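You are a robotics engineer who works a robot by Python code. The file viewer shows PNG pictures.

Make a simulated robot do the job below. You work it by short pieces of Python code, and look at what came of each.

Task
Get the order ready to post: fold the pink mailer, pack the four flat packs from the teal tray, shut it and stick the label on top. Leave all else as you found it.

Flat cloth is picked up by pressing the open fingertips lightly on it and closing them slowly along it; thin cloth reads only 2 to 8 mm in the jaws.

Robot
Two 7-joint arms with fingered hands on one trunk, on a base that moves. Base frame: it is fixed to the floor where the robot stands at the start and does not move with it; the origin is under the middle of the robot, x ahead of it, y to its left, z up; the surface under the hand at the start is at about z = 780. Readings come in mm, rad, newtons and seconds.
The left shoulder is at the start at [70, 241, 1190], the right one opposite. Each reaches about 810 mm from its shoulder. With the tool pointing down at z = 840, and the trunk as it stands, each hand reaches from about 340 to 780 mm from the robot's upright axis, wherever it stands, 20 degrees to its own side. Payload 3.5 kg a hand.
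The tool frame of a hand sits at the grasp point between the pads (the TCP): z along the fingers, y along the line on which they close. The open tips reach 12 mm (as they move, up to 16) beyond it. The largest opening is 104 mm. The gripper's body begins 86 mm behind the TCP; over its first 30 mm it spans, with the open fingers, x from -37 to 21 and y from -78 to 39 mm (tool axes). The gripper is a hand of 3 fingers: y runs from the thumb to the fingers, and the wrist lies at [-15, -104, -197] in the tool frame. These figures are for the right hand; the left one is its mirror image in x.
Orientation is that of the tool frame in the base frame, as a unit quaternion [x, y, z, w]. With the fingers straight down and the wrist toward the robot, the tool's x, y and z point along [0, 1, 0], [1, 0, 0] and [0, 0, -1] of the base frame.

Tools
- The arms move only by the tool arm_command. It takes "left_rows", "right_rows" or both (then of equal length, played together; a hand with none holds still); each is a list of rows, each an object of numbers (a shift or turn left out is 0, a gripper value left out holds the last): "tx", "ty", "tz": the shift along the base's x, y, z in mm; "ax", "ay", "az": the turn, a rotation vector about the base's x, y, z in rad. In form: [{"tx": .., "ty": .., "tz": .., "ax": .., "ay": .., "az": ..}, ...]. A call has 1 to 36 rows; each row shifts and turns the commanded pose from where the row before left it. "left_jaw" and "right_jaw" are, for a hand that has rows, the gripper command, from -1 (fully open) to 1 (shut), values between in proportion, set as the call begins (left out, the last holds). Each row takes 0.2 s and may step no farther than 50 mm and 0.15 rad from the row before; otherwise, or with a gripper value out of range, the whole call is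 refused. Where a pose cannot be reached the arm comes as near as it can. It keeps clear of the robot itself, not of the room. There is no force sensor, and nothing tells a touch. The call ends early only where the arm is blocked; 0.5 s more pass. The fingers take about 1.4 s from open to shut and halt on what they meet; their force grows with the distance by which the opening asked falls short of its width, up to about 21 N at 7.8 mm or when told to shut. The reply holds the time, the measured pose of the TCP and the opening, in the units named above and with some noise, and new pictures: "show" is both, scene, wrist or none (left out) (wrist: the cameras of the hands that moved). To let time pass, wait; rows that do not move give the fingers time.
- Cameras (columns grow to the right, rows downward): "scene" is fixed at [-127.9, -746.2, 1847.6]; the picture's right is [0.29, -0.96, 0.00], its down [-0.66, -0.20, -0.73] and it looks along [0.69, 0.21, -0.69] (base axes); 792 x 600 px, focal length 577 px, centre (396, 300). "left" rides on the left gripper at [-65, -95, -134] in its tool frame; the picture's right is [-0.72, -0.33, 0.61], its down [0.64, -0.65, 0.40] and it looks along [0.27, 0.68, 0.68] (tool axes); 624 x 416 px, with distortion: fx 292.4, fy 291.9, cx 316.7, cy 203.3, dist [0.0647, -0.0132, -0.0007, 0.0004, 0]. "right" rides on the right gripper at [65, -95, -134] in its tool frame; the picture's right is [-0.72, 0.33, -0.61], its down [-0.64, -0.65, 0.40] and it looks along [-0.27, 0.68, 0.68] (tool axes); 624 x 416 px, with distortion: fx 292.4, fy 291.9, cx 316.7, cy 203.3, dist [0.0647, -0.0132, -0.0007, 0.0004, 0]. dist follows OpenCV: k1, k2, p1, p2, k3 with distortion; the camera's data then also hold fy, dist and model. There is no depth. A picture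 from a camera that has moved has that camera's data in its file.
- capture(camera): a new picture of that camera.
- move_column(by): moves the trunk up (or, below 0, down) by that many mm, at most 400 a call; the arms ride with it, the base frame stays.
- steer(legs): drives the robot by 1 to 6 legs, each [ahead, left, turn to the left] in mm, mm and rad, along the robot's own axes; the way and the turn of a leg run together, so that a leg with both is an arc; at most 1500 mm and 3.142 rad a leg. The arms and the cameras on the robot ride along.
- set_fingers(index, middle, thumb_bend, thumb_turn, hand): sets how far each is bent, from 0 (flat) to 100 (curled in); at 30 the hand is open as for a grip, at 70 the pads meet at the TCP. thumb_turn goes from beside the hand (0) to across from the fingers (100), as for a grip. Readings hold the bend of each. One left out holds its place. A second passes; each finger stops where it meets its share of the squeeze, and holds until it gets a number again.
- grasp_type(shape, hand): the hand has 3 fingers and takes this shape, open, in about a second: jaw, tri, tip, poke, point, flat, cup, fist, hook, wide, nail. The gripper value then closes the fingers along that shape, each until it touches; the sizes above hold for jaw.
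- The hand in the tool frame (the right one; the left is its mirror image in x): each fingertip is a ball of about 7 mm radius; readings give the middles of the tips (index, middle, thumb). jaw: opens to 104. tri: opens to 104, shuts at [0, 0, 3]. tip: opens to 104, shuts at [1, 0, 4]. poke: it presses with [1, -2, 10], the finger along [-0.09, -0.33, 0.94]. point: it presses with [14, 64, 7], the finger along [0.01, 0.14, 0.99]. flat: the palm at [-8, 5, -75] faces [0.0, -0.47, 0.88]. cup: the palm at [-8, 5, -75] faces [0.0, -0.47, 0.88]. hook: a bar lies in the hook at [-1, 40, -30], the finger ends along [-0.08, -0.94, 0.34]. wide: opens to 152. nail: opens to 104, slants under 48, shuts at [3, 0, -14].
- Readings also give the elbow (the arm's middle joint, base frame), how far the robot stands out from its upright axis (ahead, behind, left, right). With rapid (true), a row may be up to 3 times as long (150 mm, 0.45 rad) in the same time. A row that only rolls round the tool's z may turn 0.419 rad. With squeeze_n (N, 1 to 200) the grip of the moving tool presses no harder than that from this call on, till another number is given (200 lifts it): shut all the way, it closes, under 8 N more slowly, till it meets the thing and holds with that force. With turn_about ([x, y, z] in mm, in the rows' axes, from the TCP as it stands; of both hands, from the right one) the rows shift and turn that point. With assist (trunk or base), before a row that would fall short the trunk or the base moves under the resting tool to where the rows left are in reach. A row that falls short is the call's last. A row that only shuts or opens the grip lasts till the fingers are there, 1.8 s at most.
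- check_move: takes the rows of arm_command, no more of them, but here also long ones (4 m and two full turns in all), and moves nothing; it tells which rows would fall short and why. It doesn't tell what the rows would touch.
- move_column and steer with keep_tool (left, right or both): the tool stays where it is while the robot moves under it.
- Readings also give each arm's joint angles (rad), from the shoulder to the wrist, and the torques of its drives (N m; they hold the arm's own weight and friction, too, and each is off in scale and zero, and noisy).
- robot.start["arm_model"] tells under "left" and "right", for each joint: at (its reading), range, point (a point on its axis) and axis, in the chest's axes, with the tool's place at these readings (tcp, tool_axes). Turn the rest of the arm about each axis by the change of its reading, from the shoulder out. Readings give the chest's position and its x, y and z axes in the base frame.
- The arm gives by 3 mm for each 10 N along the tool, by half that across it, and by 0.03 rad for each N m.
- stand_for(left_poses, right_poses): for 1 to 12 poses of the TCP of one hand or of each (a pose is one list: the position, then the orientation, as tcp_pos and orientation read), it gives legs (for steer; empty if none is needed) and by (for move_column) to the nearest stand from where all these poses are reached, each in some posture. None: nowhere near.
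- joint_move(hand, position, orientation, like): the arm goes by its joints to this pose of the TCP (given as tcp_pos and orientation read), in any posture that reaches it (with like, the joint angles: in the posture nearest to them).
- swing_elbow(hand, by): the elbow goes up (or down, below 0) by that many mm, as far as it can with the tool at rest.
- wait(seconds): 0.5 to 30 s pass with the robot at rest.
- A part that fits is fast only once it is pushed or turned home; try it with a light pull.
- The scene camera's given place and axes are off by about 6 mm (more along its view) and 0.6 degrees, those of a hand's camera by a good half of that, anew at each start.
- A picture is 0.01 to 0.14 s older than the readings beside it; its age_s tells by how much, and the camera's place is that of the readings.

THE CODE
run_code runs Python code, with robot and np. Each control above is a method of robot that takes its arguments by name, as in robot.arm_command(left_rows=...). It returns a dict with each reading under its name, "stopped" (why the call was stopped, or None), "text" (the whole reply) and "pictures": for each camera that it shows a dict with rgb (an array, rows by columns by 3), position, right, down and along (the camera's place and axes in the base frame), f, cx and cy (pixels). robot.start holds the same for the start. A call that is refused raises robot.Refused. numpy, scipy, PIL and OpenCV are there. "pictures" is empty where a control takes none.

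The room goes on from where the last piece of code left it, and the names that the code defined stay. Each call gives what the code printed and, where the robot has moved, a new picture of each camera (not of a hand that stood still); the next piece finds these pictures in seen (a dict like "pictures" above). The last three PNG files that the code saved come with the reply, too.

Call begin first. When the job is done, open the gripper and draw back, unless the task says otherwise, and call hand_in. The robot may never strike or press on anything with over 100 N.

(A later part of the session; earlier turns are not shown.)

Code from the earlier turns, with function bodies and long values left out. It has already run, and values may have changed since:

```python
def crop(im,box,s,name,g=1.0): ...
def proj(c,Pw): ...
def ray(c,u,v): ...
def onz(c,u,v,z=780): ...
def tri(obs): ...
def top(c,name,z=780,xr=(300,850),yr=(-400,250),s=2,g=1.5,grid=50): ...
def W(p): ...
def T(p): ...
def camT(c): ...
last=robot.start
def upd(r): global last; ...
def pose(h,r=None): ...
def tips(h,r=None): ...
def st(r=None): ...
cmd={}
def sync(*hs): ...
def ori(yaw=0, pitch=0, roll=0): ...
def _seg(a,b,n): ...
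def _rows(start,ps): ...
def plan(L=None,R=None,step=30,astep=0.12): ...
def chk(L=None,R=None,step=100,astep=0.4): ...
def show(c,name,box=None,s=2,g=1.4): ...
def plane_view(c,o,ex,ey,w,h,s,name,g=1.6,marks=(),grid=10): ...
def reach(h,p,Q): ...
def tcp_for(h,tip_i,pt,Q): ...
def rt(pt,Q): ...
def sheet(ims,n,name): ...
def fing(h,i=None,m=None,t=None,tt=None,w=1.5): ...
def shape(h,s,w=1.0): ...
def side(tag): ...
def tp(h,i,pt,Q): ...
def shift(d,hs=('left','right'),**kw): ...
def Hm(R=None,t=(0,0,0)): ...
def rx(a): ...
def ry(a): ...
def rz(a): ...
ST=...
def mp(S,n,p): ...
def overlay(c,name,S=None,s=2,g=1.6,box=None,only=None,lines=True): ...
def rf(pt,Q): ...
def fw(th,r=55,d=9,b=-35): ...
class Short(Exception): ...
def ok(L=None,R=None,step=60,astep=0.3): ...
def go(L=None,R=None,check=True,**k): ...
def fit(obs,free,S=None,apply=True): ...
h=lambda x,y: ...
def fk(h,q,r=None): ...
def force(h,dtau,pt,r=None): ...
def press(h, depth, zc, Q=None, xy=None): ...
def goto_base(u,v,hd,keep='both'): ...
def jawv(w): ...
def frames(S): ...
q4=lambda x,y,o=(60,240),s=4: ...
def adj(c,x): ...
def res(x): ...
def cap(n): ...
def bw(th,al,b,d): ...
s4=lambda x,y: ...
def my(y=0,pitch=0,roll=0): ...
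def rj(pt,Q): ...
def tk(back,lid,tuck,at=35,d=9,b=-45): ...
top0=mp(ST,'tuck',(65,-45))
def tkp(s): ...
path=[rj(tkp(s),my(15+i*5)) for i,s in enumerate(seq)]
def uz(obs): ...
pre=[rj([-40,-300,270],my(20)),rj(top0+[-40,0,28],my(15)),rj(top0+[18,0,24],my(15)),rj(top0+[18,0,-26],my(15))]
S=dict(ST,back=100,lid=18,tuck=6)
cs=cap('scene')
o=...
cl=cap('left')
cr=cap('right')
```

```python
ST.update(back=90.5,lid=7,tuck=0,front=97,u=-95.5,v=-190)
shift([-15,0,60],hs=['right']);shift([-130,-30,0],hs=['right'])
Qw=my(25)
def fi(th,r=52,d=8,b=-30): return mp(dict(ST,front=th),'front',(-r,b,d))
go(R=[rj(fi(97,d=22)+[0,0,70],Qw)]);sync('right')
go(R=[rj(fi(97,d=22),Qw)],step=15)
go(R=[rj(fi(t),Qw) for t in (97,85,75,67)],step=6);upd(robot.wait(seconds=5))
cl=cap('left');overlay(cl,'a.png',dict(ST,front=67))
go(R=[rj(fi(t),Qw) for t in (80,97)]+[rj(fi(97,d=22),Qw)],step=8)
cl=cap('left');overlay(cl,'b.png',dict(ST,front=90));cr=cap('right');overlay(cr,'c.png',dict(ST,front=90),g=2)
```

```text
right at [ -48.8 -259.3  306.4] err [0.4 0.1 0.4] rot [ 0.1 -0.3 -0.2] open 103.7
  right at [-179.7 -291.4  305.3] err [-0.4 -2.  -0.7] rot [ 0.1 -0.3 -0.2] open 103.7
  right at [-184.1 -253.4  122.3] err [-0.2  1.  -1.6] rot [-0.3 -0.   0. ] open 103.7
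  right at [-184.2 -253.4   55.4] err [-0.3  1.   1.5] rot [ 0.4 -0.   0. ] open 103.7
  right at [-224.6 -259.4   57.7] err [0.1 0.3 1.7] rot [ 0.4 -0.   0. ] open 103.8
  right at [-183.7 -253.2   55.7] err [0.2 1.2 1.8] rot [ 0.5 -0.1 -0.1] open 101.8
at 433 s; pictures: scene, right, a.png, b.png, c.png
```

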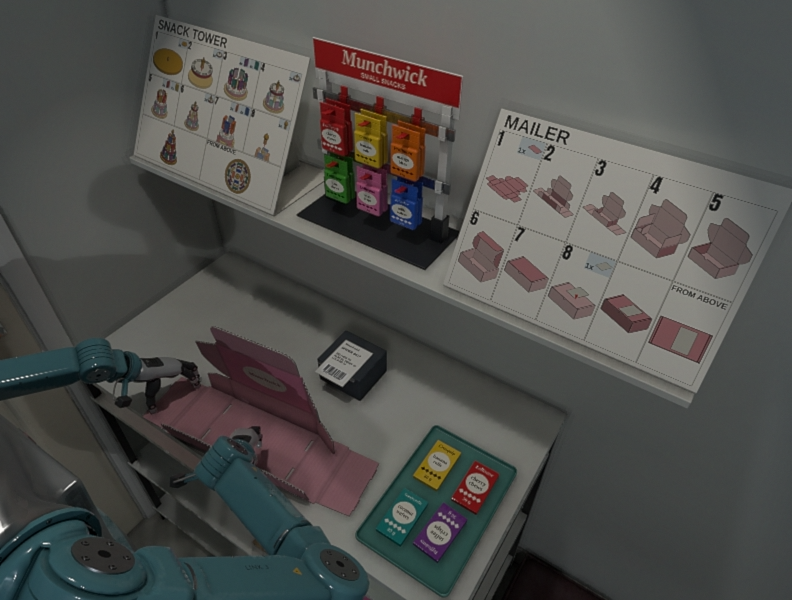

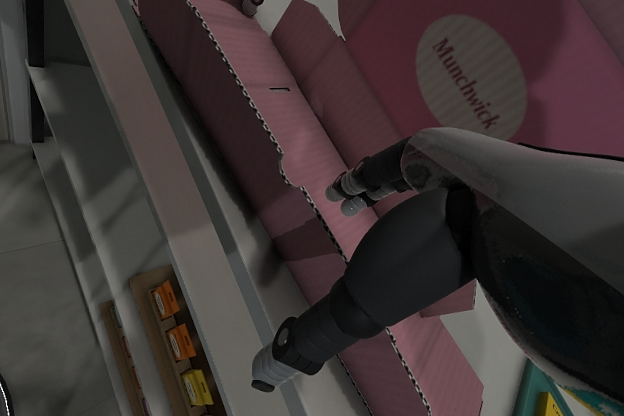

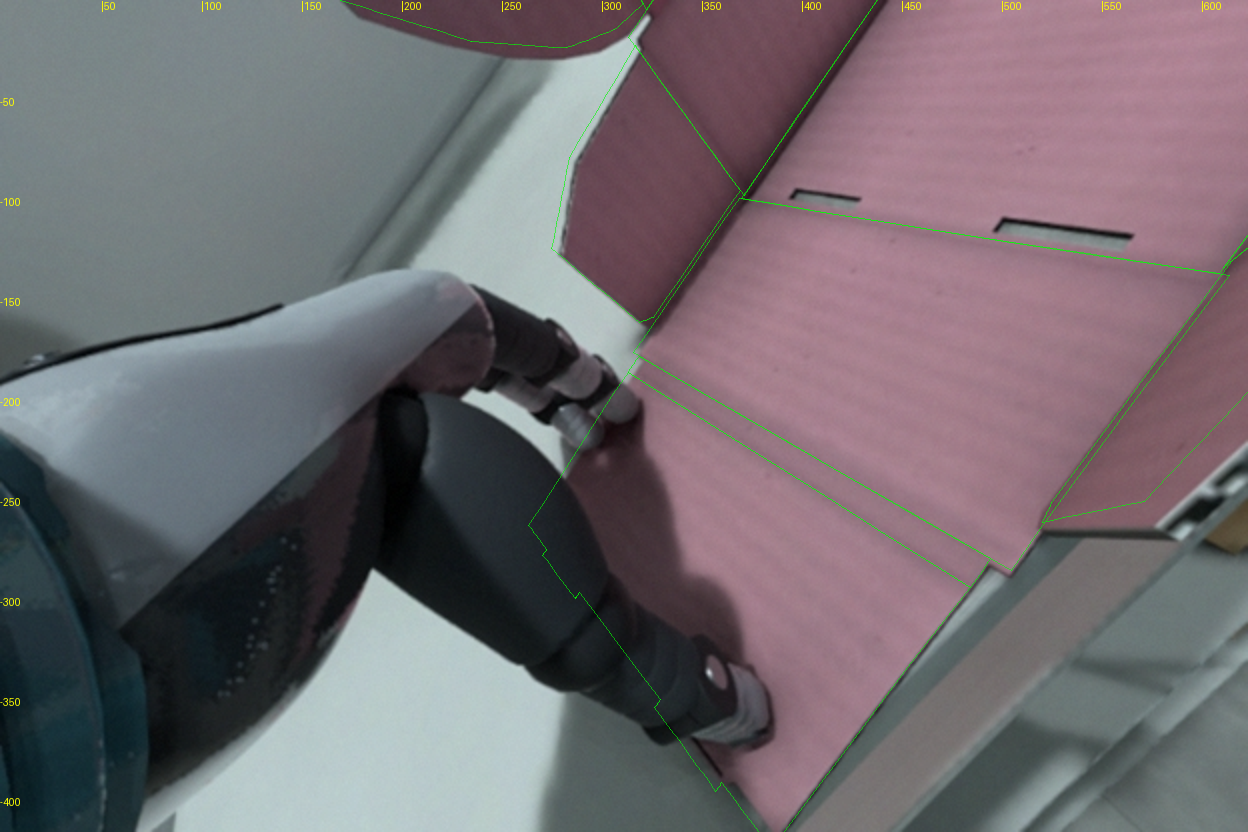

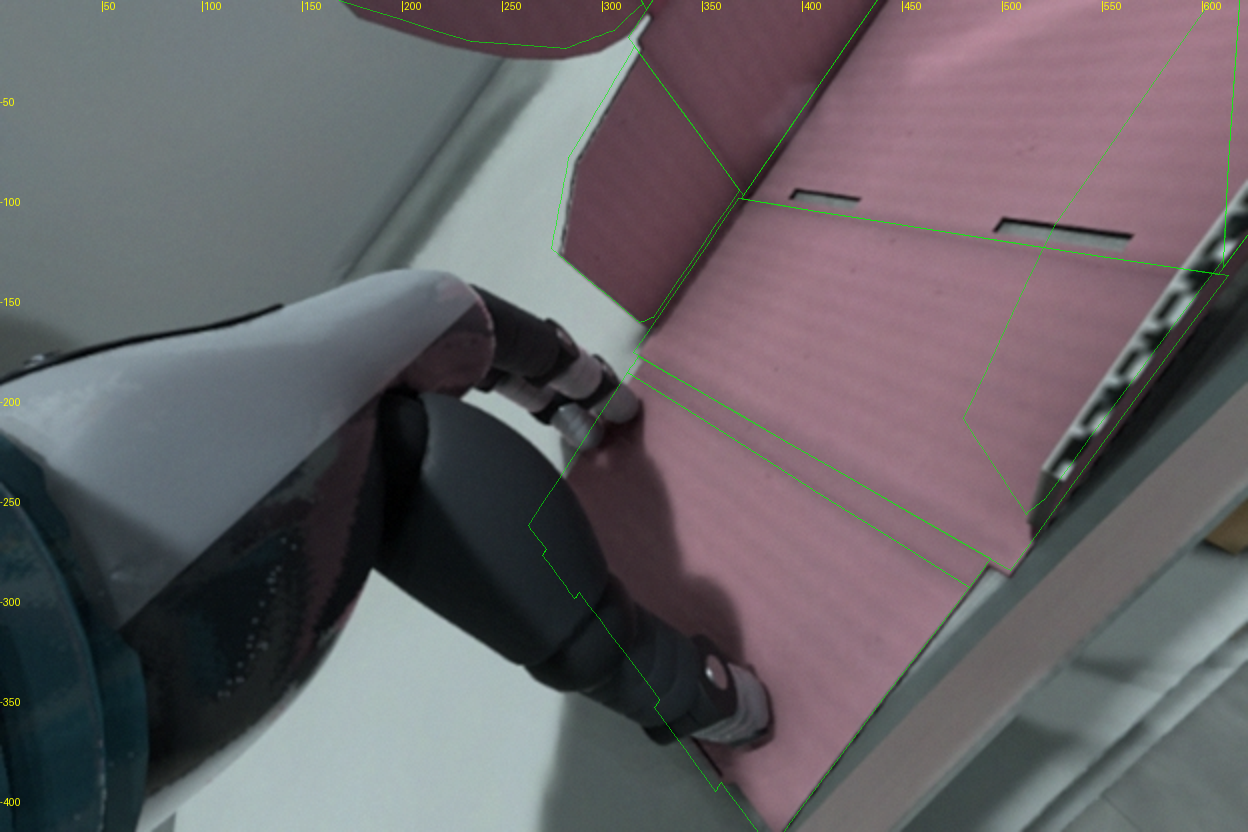

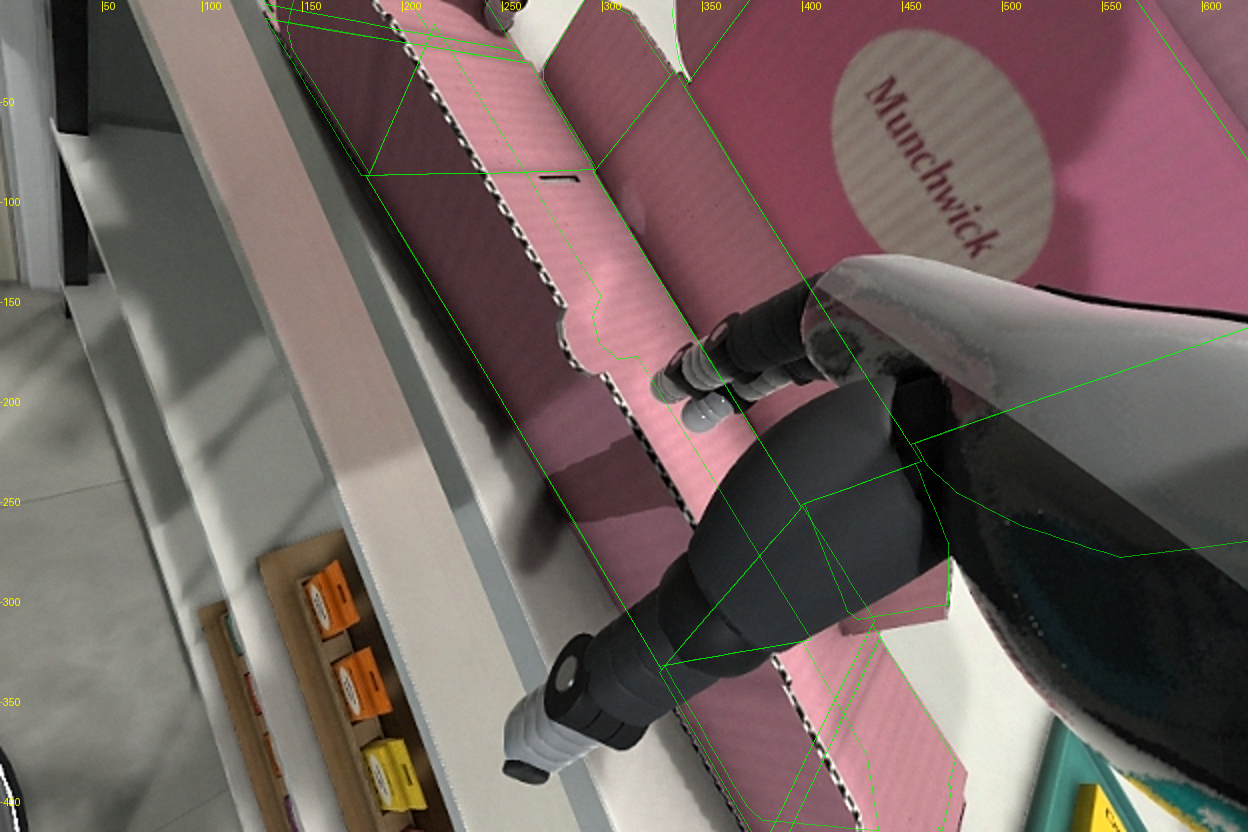

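```python
TT=np.array(last['right_fingertips'][2]);print(TT)
def rth(pt,Q): return (np.asarray(pt,float)-Q.apply(TT),Q)
Qw=my(40)
def fo(th,r=55,d=9,b=-60): return mp(dict(ST,front=th),'front',(-r,b,-d))
go(R=rth(fo(78,d=25),Qw),step=15)
go(R=[rth(fo(t),Qw) for t in (80,90,100,107,112)],step=6);upd(robot.wait(seconds=5))
cl=cap('left');overlay(cl,'a.png',dict(ST,front=112))
go(R=[rth(fo(t),Qw) for t in (100,85)]+[rth(fo(80,d=20),Qw)],step=8)
cl=cap('left');overlay(cl,'b.png',dict(ST,front=90));cr=cap('right');overlay(cr,'c.png',dict(ST,front=90),g=2)
```

```text
[ -0.3 -59.4   1.8]
  right at [-152.9 -218.5   53. ] err [-0.6  0.5  1.1] rot [ 0.3 -0.2 -0.2] open 101.8
  right at [-105.3 -211.6   59.8] err [-0.7  1.3  2.1] rot [ 0.3 -0.4 -0.2] open 94.5
  right at [-145.3 -218.5   55.4] err [ 0.4 -0.3  1.4] rot [ 0.3 -0.2 -0.4] open 96.5
at 446 s; pictures: scene, right, a.png, b.png, c.png
```

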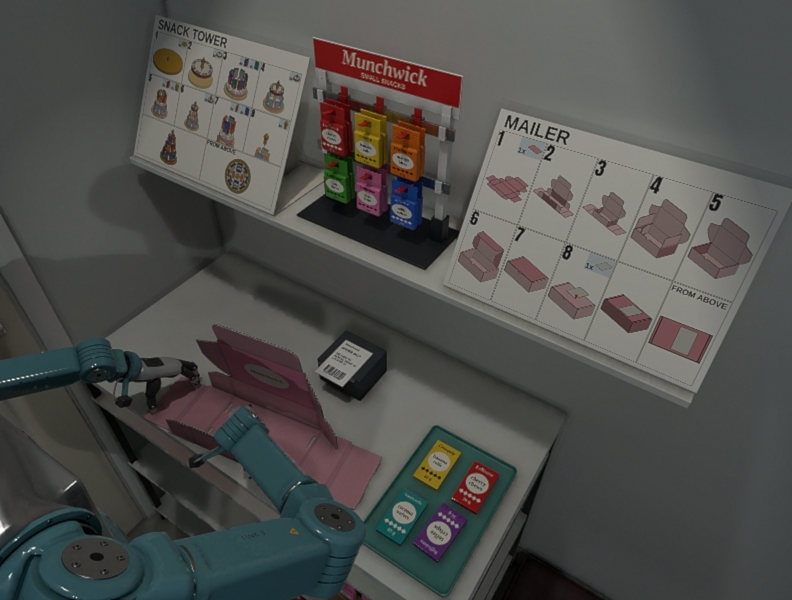

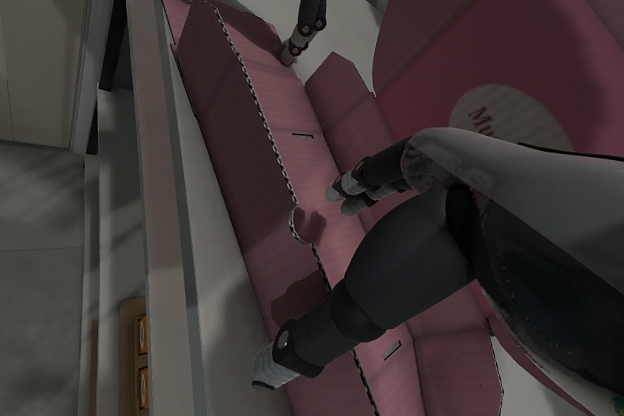

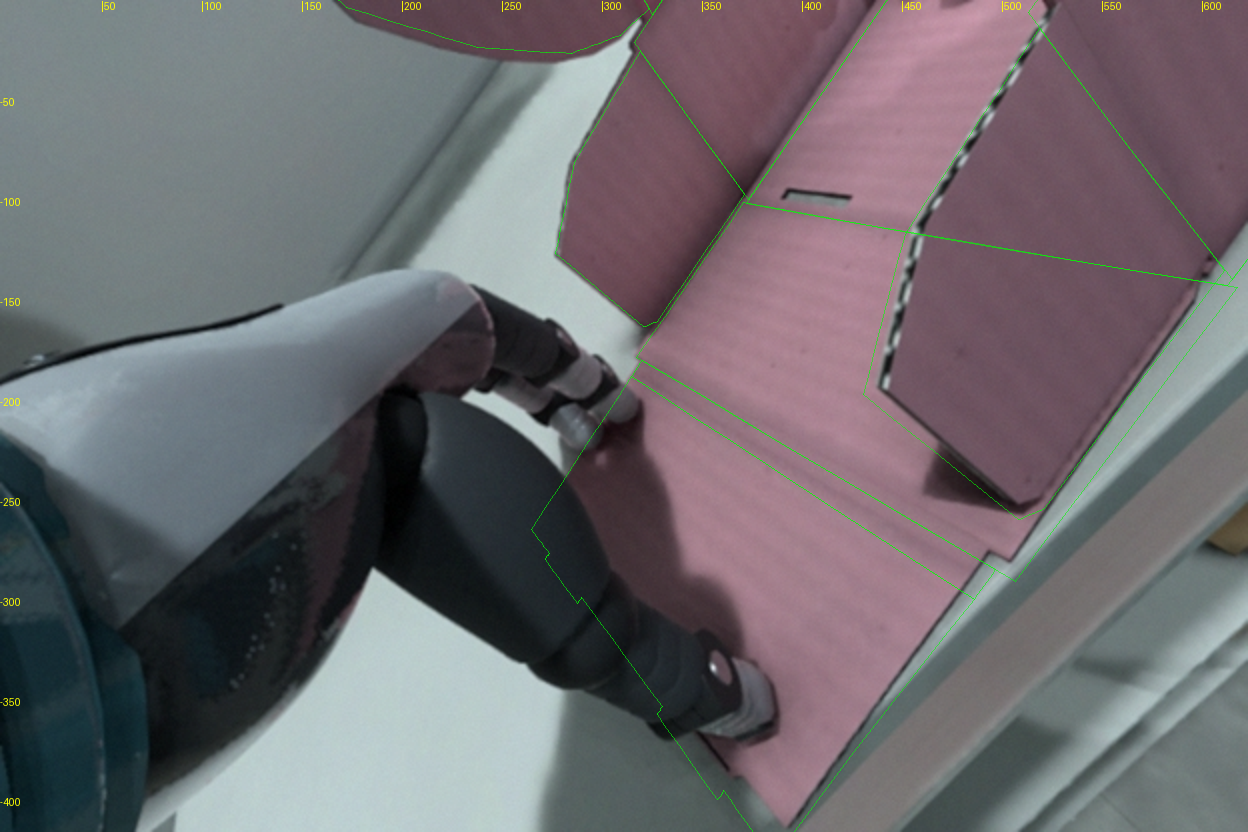

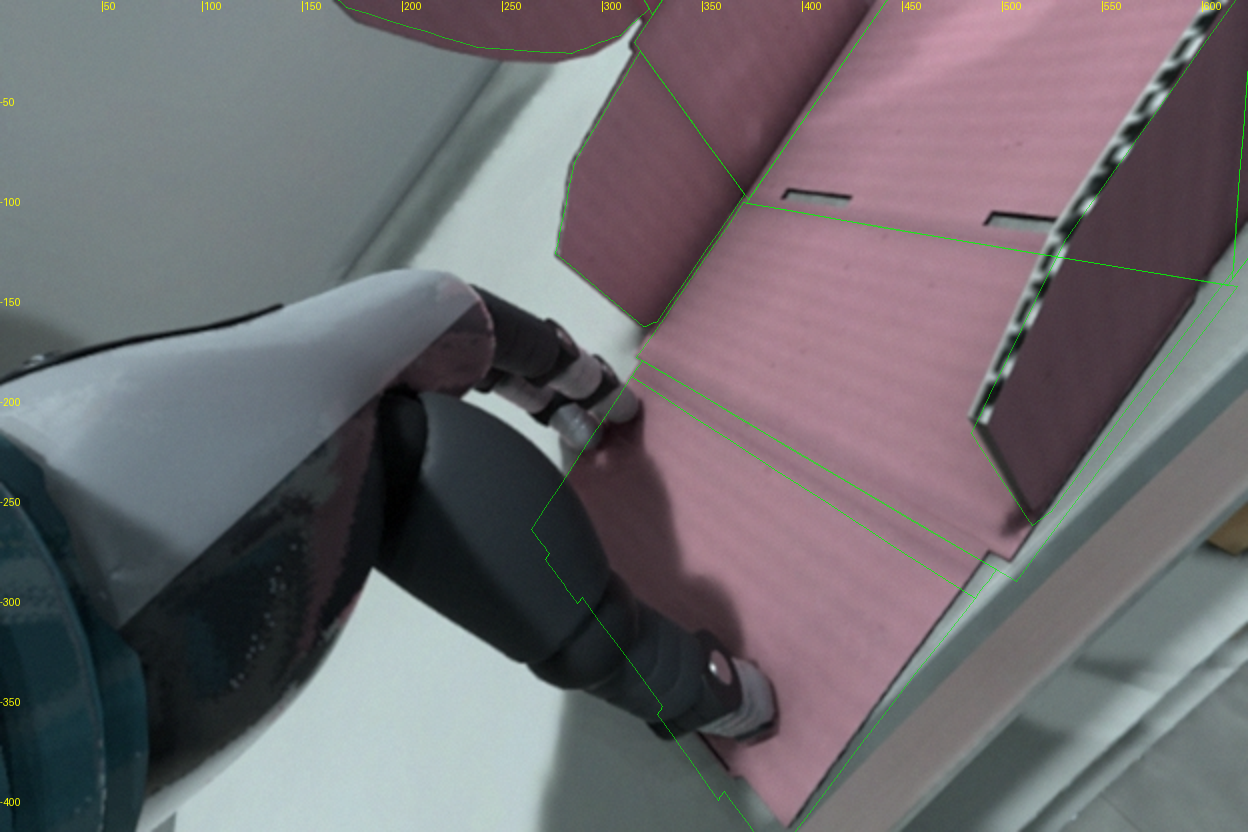

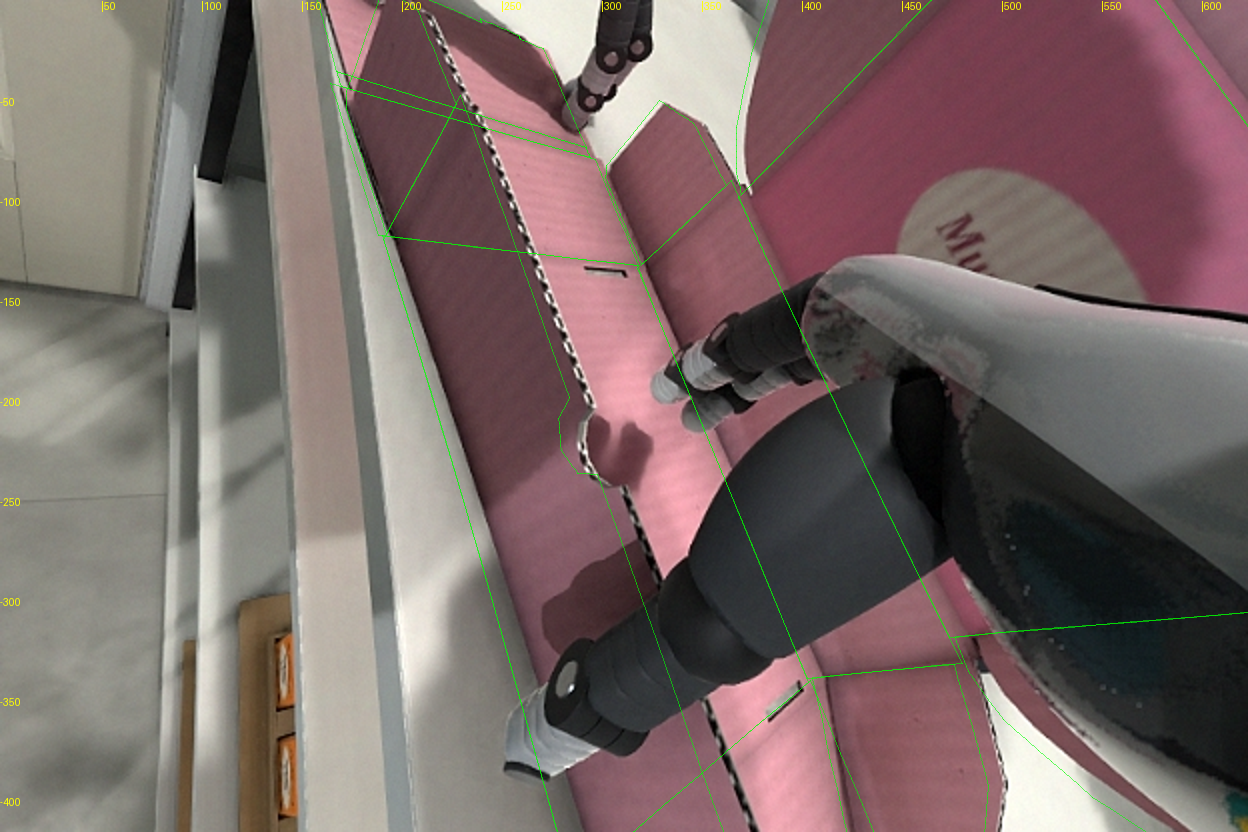

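```python
go(R=(cmd['right'][0]+[0,0,70],None));go(R=([-170,-430,150],ori(yaw=40)))
shift([0,0,25],hs=['left']);sync('left');shift([0,0,110],hs=['left'])
shape('right','flat',2);fing('right',m=100,w=2)
upd(robot.swing_elbow(hand='left',by=-40));sync()
go(L=([-150,-80,230],ori(yaw=-25)),R=([-170,-430,230],None))
upd(robot.move_column(by=-90));sync();st()
cl=cap('left');cr=cap('right');cs=cap('scene');ST.update(front=90,yaw=9.3,u=-88);overlay(cl,'a.png');overlay(cr,'b.png',g=2)
```

```text
right at [-146.5 -219.9  124.5] err [-0.8 -1.6  0.5] rot [ 0.3 -0.2 -0.4] open 96.5
  right at [-170.6 -429.5  152.8] err [-0.6  0.5  2.8] rot [ 0.1 -0.1 -0. ] open 96.5
  left at [-122.3   34.6   29.2] err [ 1.  -0.6 -1.8] rot [-0.4  0.1 -0. ] open 88.5
  left at [-122.2   34.5  141.2] err [ 0.1 -0.1  2. ] rot [ 0.1 -0.1 -0.1] open 88.6
  !! left elbow [-459.1  225.2  322.1]
  left at [-151.7  -80.3  228.7] err [-1.7 -0.3 -1.3] rot [ 0.2 -0.   0. ] open 88.6
  right at [-169.2 -431.   231.6] err [ 0.8 -1.   1.6] rot [0. 0. 0.] open 38.7
t 465.9 stopped None robot [-566.5 -230. ] -15.8 chest [-521.7 -235.2  433. ]
left [-149.   -78.8  142.9] y [0.91, -0.42, 0.0] z [0.0, 0.0, -1.0] jaw open 88.6 elb [-393.4  166.4  192.7] q [0.46, 0.59, -0.49, 2.34, 0.55, -1.6, 0.43]
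   tips [[-104.4, -106.0, 139.1], [-97.2, -91.2, 139.1], [-197.4, -56.4, 139.6]] bend [35.0, 36.0, 37.0, 98.0]
right [-170.2 -429.7  142.8] y [0.77, 0.64, -0.0] z [-0.0, 0.0, -1.0] fingers open 38.7 elb [-399.6 -739.2  324.3] q [0.8, 1.14, -0.93, 2.34, 0.94, -1.06, 0.42]
   tips [[-104.6, -360.9, 164.4], [-169.7, -442.6, 199.3], [-152.9, -362.8, 189.8]] bend [0.0, 100.0, 34.0, 19.0]
at 466 s; pictures: scene, right, left, a.png, b.png
```

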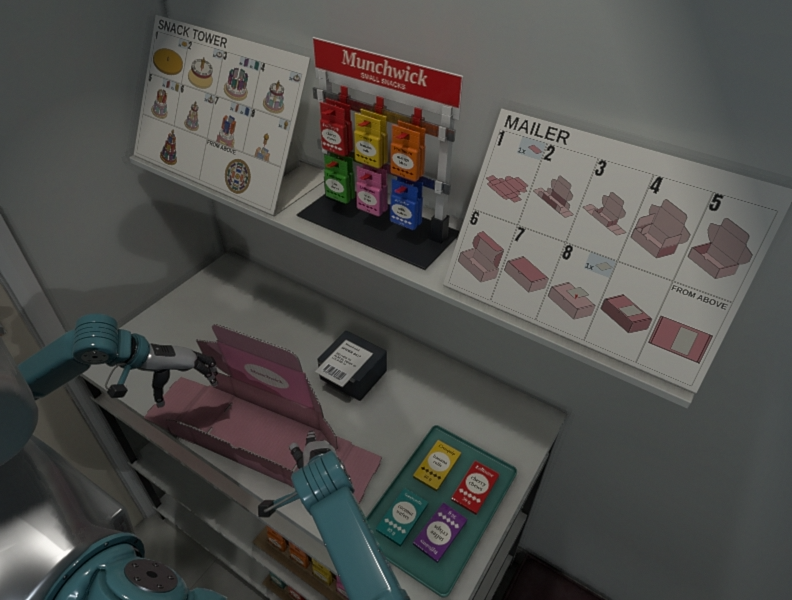

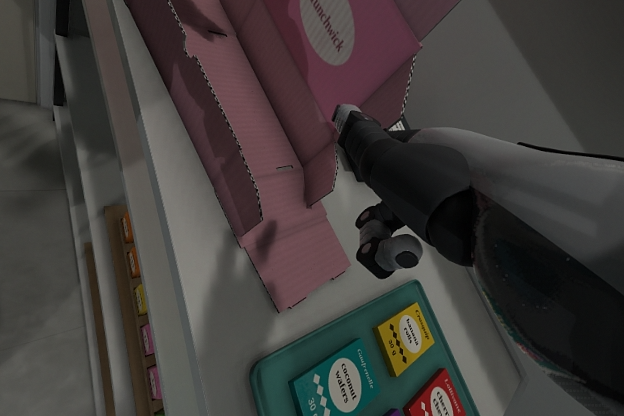

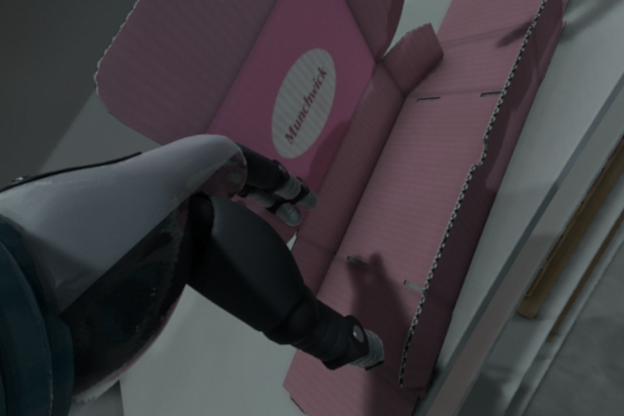

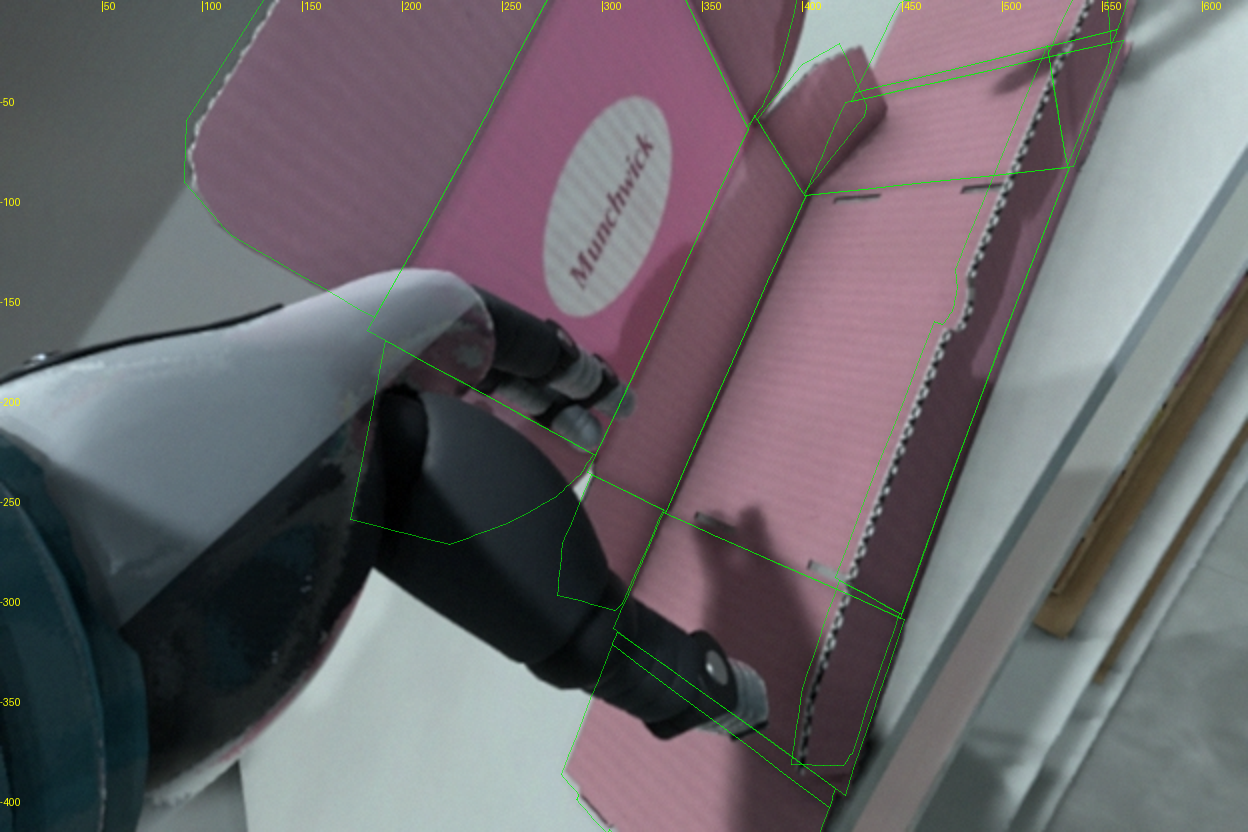

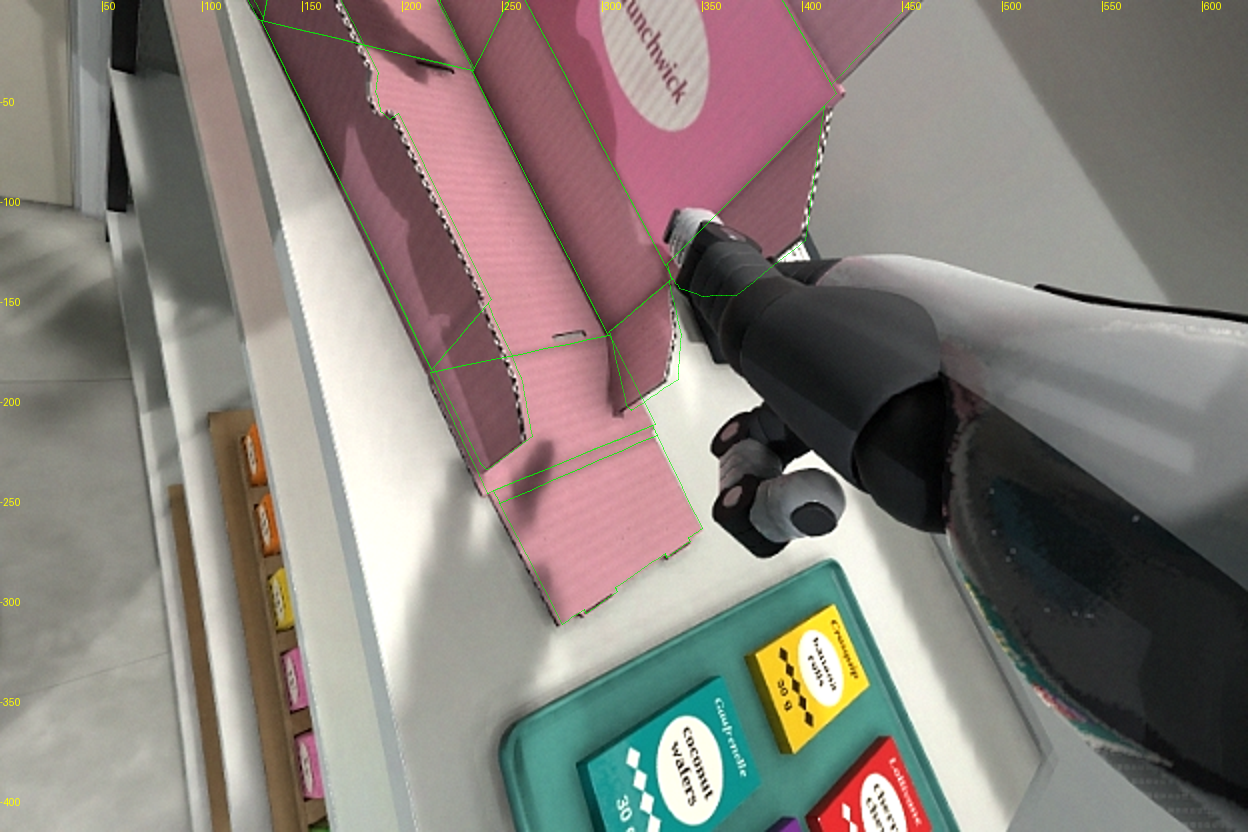

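```python
ST.update(front=88.5,ebr=32,u=-88.5)
ph=mp(ST,'base',(-2,42))
go(L=([ph[0],ph[1],110],my(-60)),lj=jawv(85));print(T(last['left_elbow']))
press('left',6,14)
IT={'right':np.array(last['right_fingertips'][0])};print(IT)
def it(h,pt,Q): return (np.asarray(pt,float)-Q.apply(IT[h]),Q)
def ear(n,phi,r=48,d=8.5,z=34):
    s=1 if n[-1]=='l' else -1
    return mp(dict(ST,**{n:phi}),n,((-z if n[1]=='f' else z),s*r,-d))
def G(h,w,**k): return go(**{('L' if h=='left' else 'R'):w},**k)
def fold_front_ear(h,to=118):
    s=1 if h=='left' else -1;n='ef'+h[0]
    Q=lambda phi:my(-s*min(50+phi*0.45,90))
    G(h,it(h,ear(n,0,d=25)+[0,0,70],Q(0)));G(h,it(h,ear(n,0,d=25),Q(0)),step=15);sync(h)
    G(h,[it(h,ear(n,p),Q(p)) for p in (0,20,40,60,75,90,100,110,to)],step=7,astep=0.06);upd(robot.wait(seconds=5))
    c=cap(h);overlay(c,'a.png',dict(ST,**{n:to}),g=2)
    G(h,[it(h,ear(n,p),Q(p)) for p in (105,90)]+[it(h,ear(n,90,d=50),Q(90))],step=10)
fold_front_ear('right')
ST['efr']=92
overlay(cap('right'),'b.png',g=2);overlay(cap('left'),'c.png')
```

```text
left at [ -98.4 -148.4  109.3] err [-1.1  0.5 -0.7] rot [ 0.3  0.2 -0. ] open 85.2
[-334.9  122.3  205. ]
 press left [ -96.8 -150.7   14.2] give [ 0.1 -1.   6.2] F [  1.2  -0.9 -14.1] [38.0, 39.0, 37.0, 98.0]
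{'right': array([ 10.9,  95. , -22.4])}
  right at [-197.9 -451.4   80. ] err [-1.9 -1.3 -2.4] rot [ 0.3 -0.4 -0.5] open 38.8
  right at [-195.9 -450.1   10.3] err [ 0.1 -0.1 -2.1] rot [ 0.3 -0.4 -0.5] open 38.8
  right at [ -70.2 -381.6   16.4] err [ 0.3 -0.6  2.1] rot [0.1 0.  0.4] open 39.1
  right at [ -58.8 -446.1   15. ] err [-0.4 -1.1  0.7] rot [0.  0.  0.4] open 39.1
at 486 s; pictures: scene, right, left, a.png, b.png, c.png
```

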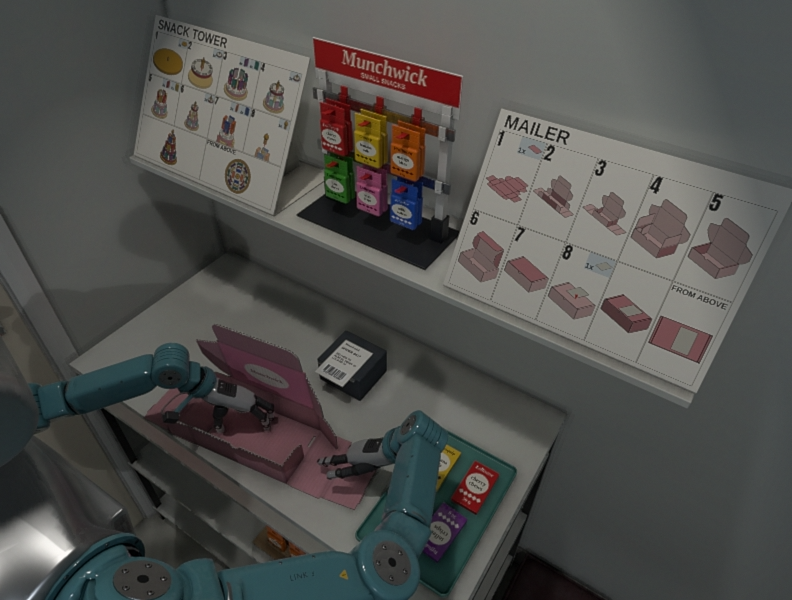

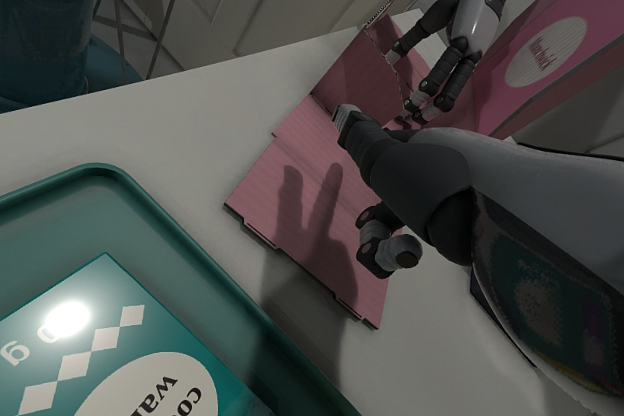

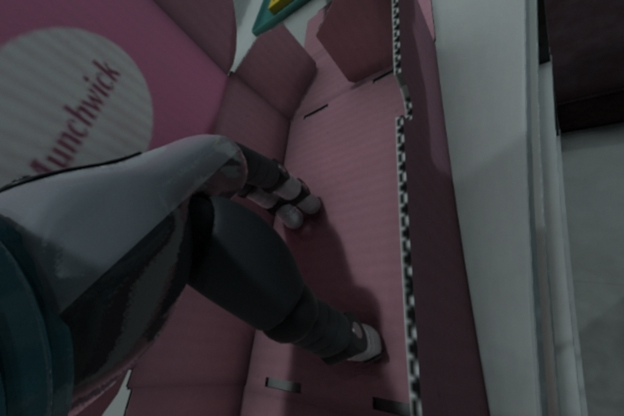

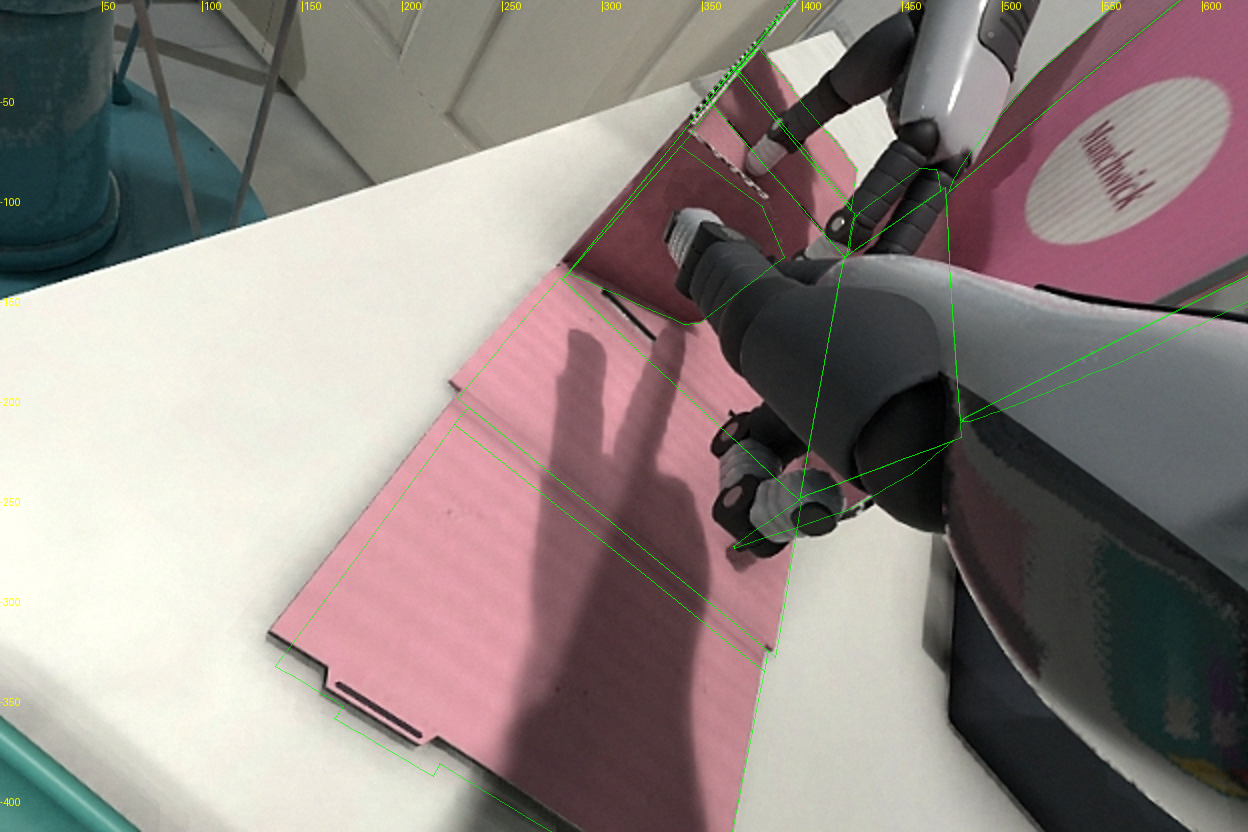

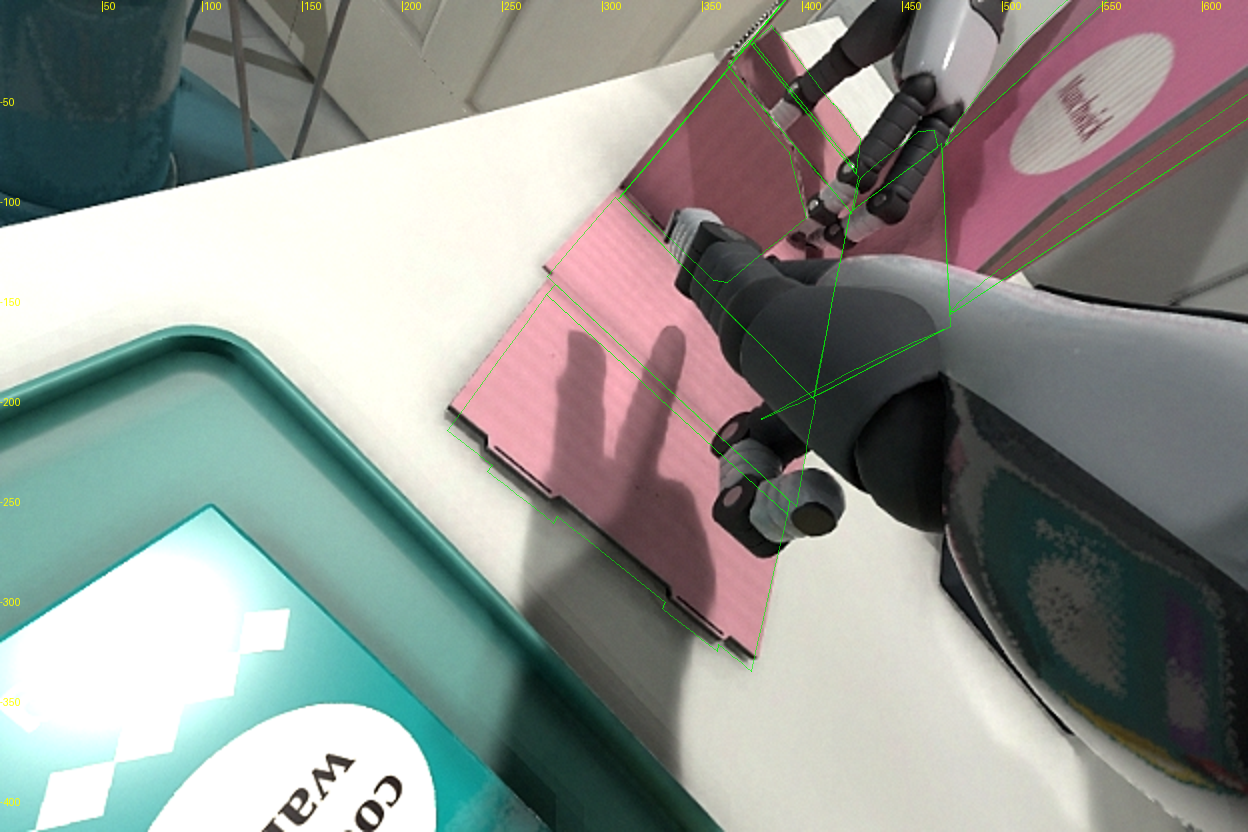

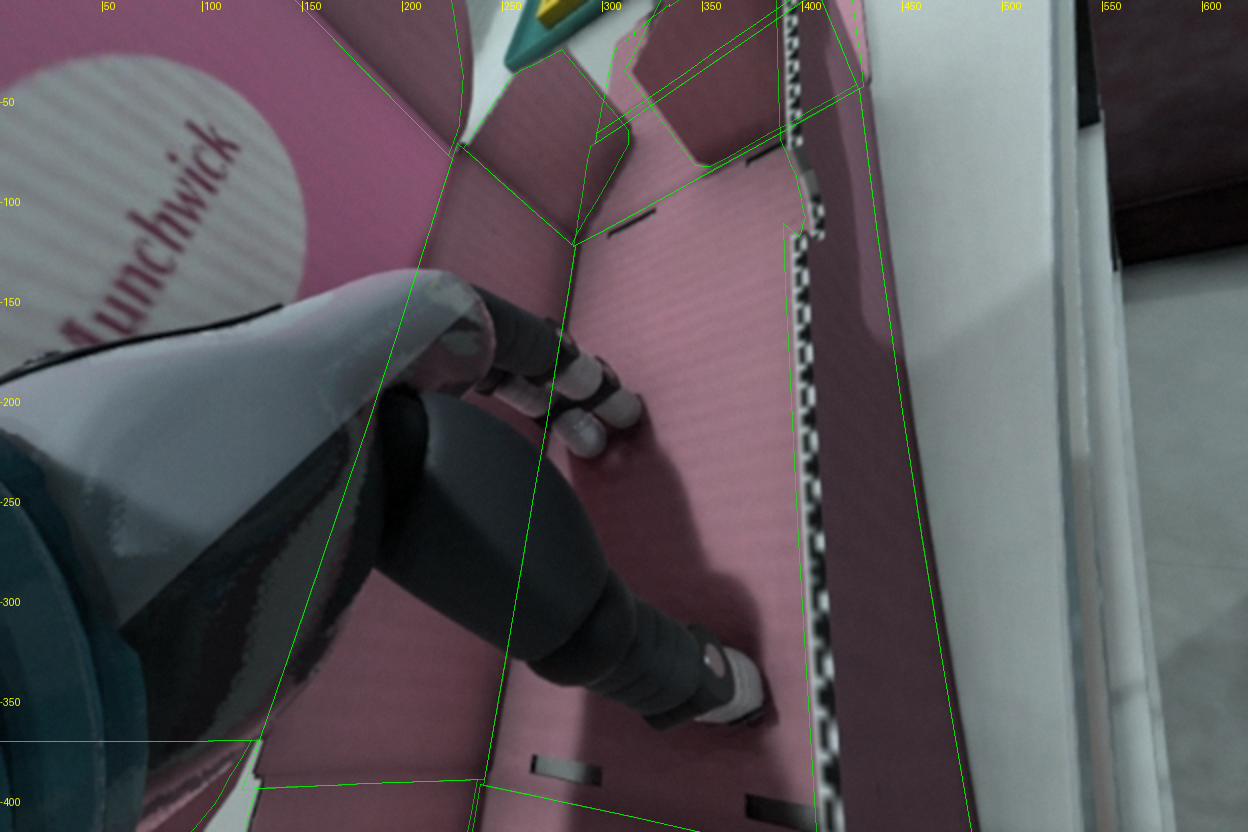

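```python
ST['efr']=93
def fold_back_ear(h,to=118,yaws=(88,80)):
    s=1 if h=='left' else -1;n='eb'+h[0];p0=ST[n]
    Q=lambda phi:my(-s*(yaws[0]+(yaws[1]-yaws[0])*phi/118))
    out=rz(ST['yaw']).apply([0,s*45,0])
    pre=[it(h,ear(n,p0,d=18)+out,Q(0)),it(h,ear(n,p0,d=18),Q(0))]
    print([reach(h,*p)[0] for p in pre])
    G(h,pre,step=15);sync(h)
    G(h,[it(h,ear(n,p),Q(p)) for p in [x for x in (0,20,40,60,75,90,100,110) if x>=p0]+[to]],step=7,astep=0.06);upd(robot.wait(seconds=5))
    c=cap(h);overlay(c,'a.png',dict(ST,**{n:to}),g=2)
    G(h,[it(h,ear(n,p),Q(p)) for p in (105,90)]+[it(h,ear(n,90,d=50),Q(90))],step=10)
shift([0,-30,0],hs=['right'])
fold_back_ear('right')
ST['ebr']=92
overlay(cap('right'),'b.png',g=2);overlay(cap('left'),'c.png')
```

```text
right at [ -58.3 -475.1   16.1] err [ 0.1 -0.1  1.8] rot [0.1 0.  0.4] open 39.1
[607, 594]
Traceback (most recent call last):
  File "code61", line 14, in <module>
    fold_back_ear('right')
    ~~~~~~~~~~~~~^^^^^^^^^
  File "code61", line 9, in fold_back_ear
    G(h,pre,step=15);sync(h)
    ~^^^^^^^^^^^^^^^
  File "code60", line 11, in G
    def G(h,w,**k): return go(**{('L' if h=='left' else 'R'):w},**k)
                           ~~^^^^^^^^^^^^^^^^^^^^^^^^^^^^^^^^^^^^^^^
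  File "code29", line 11, in go
    if b: raise Short(b)
          ^^^^^^^^^^^^^^
Short: ['right hand would fall short: row 2 (row 2: the arm is stretched; short by 28.0 mm and 0.017 rad; the last pose is in reach with the trunk moved by -100.0 mm; with assist the robot looks for a place from which the rows are in reach)']
at 487 s; pictures: scene, right
```

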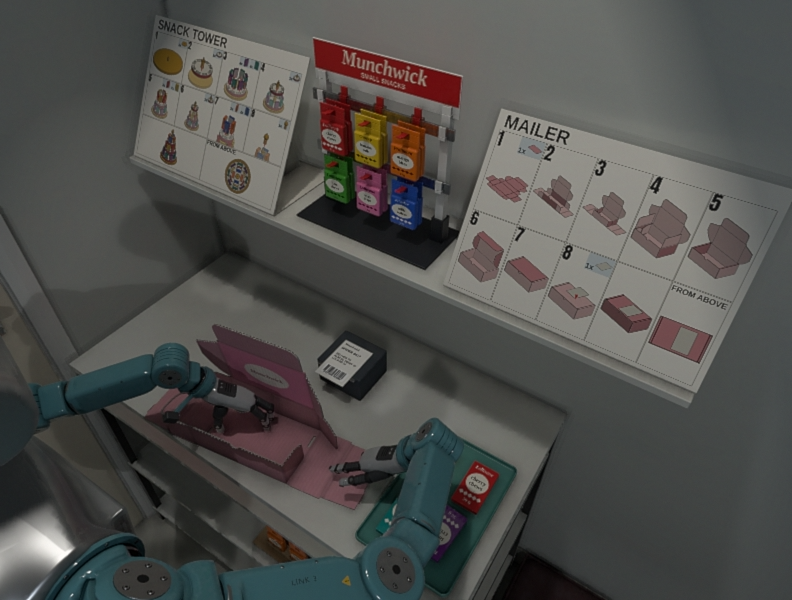

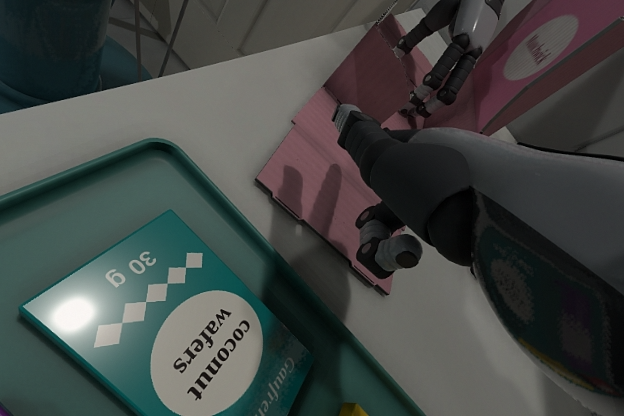

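```python
upd(robot.move_column(by=-60,keep_tool='both'));sync();print(T(last['chest position']),pose('left')[0],pose('right')[0],T(last['left_elbow']),T(last['right_elbow']))
shift([0,0,-5],hs=['left'])
fold_back_ear('right',yaws=(70,72))
ST['ebr']=92
overlay(cap('right'),'b.png',g=2);overlay(cap('left'),'c.png')
```

```text
[-503.6 -235.6  372.3] [ -95.9 -151.8   15.3] [ -57.1 -475.4   18.2] [-344.   121.1  128.4] [-289.9 -671.3  245.7]
  left at [ -96.1 -150.7   12.7] err [-0.2  1.2  2.4] rot [0. 0. 0.] open 83.1
[514, 500]
  right at [ -10.9 -436.1   11.4] err [ 0.1 -0.6 -1.6] rot [ 0.1  0.2 -0.3] open 39.1
  right at [ -54.2 -377.5   12. ] err [-0.3 -0.5 -0.7] rot [-0.2  0.1  0.1] open 39.1
  right at [ -46.1 -441.2   12.8] err [-0.3  0.3  0.1] rot [-0.1 -0.   0.1] open 38.7
at 502 s; pictures: scene, right, a.png, b.png, c.png
```

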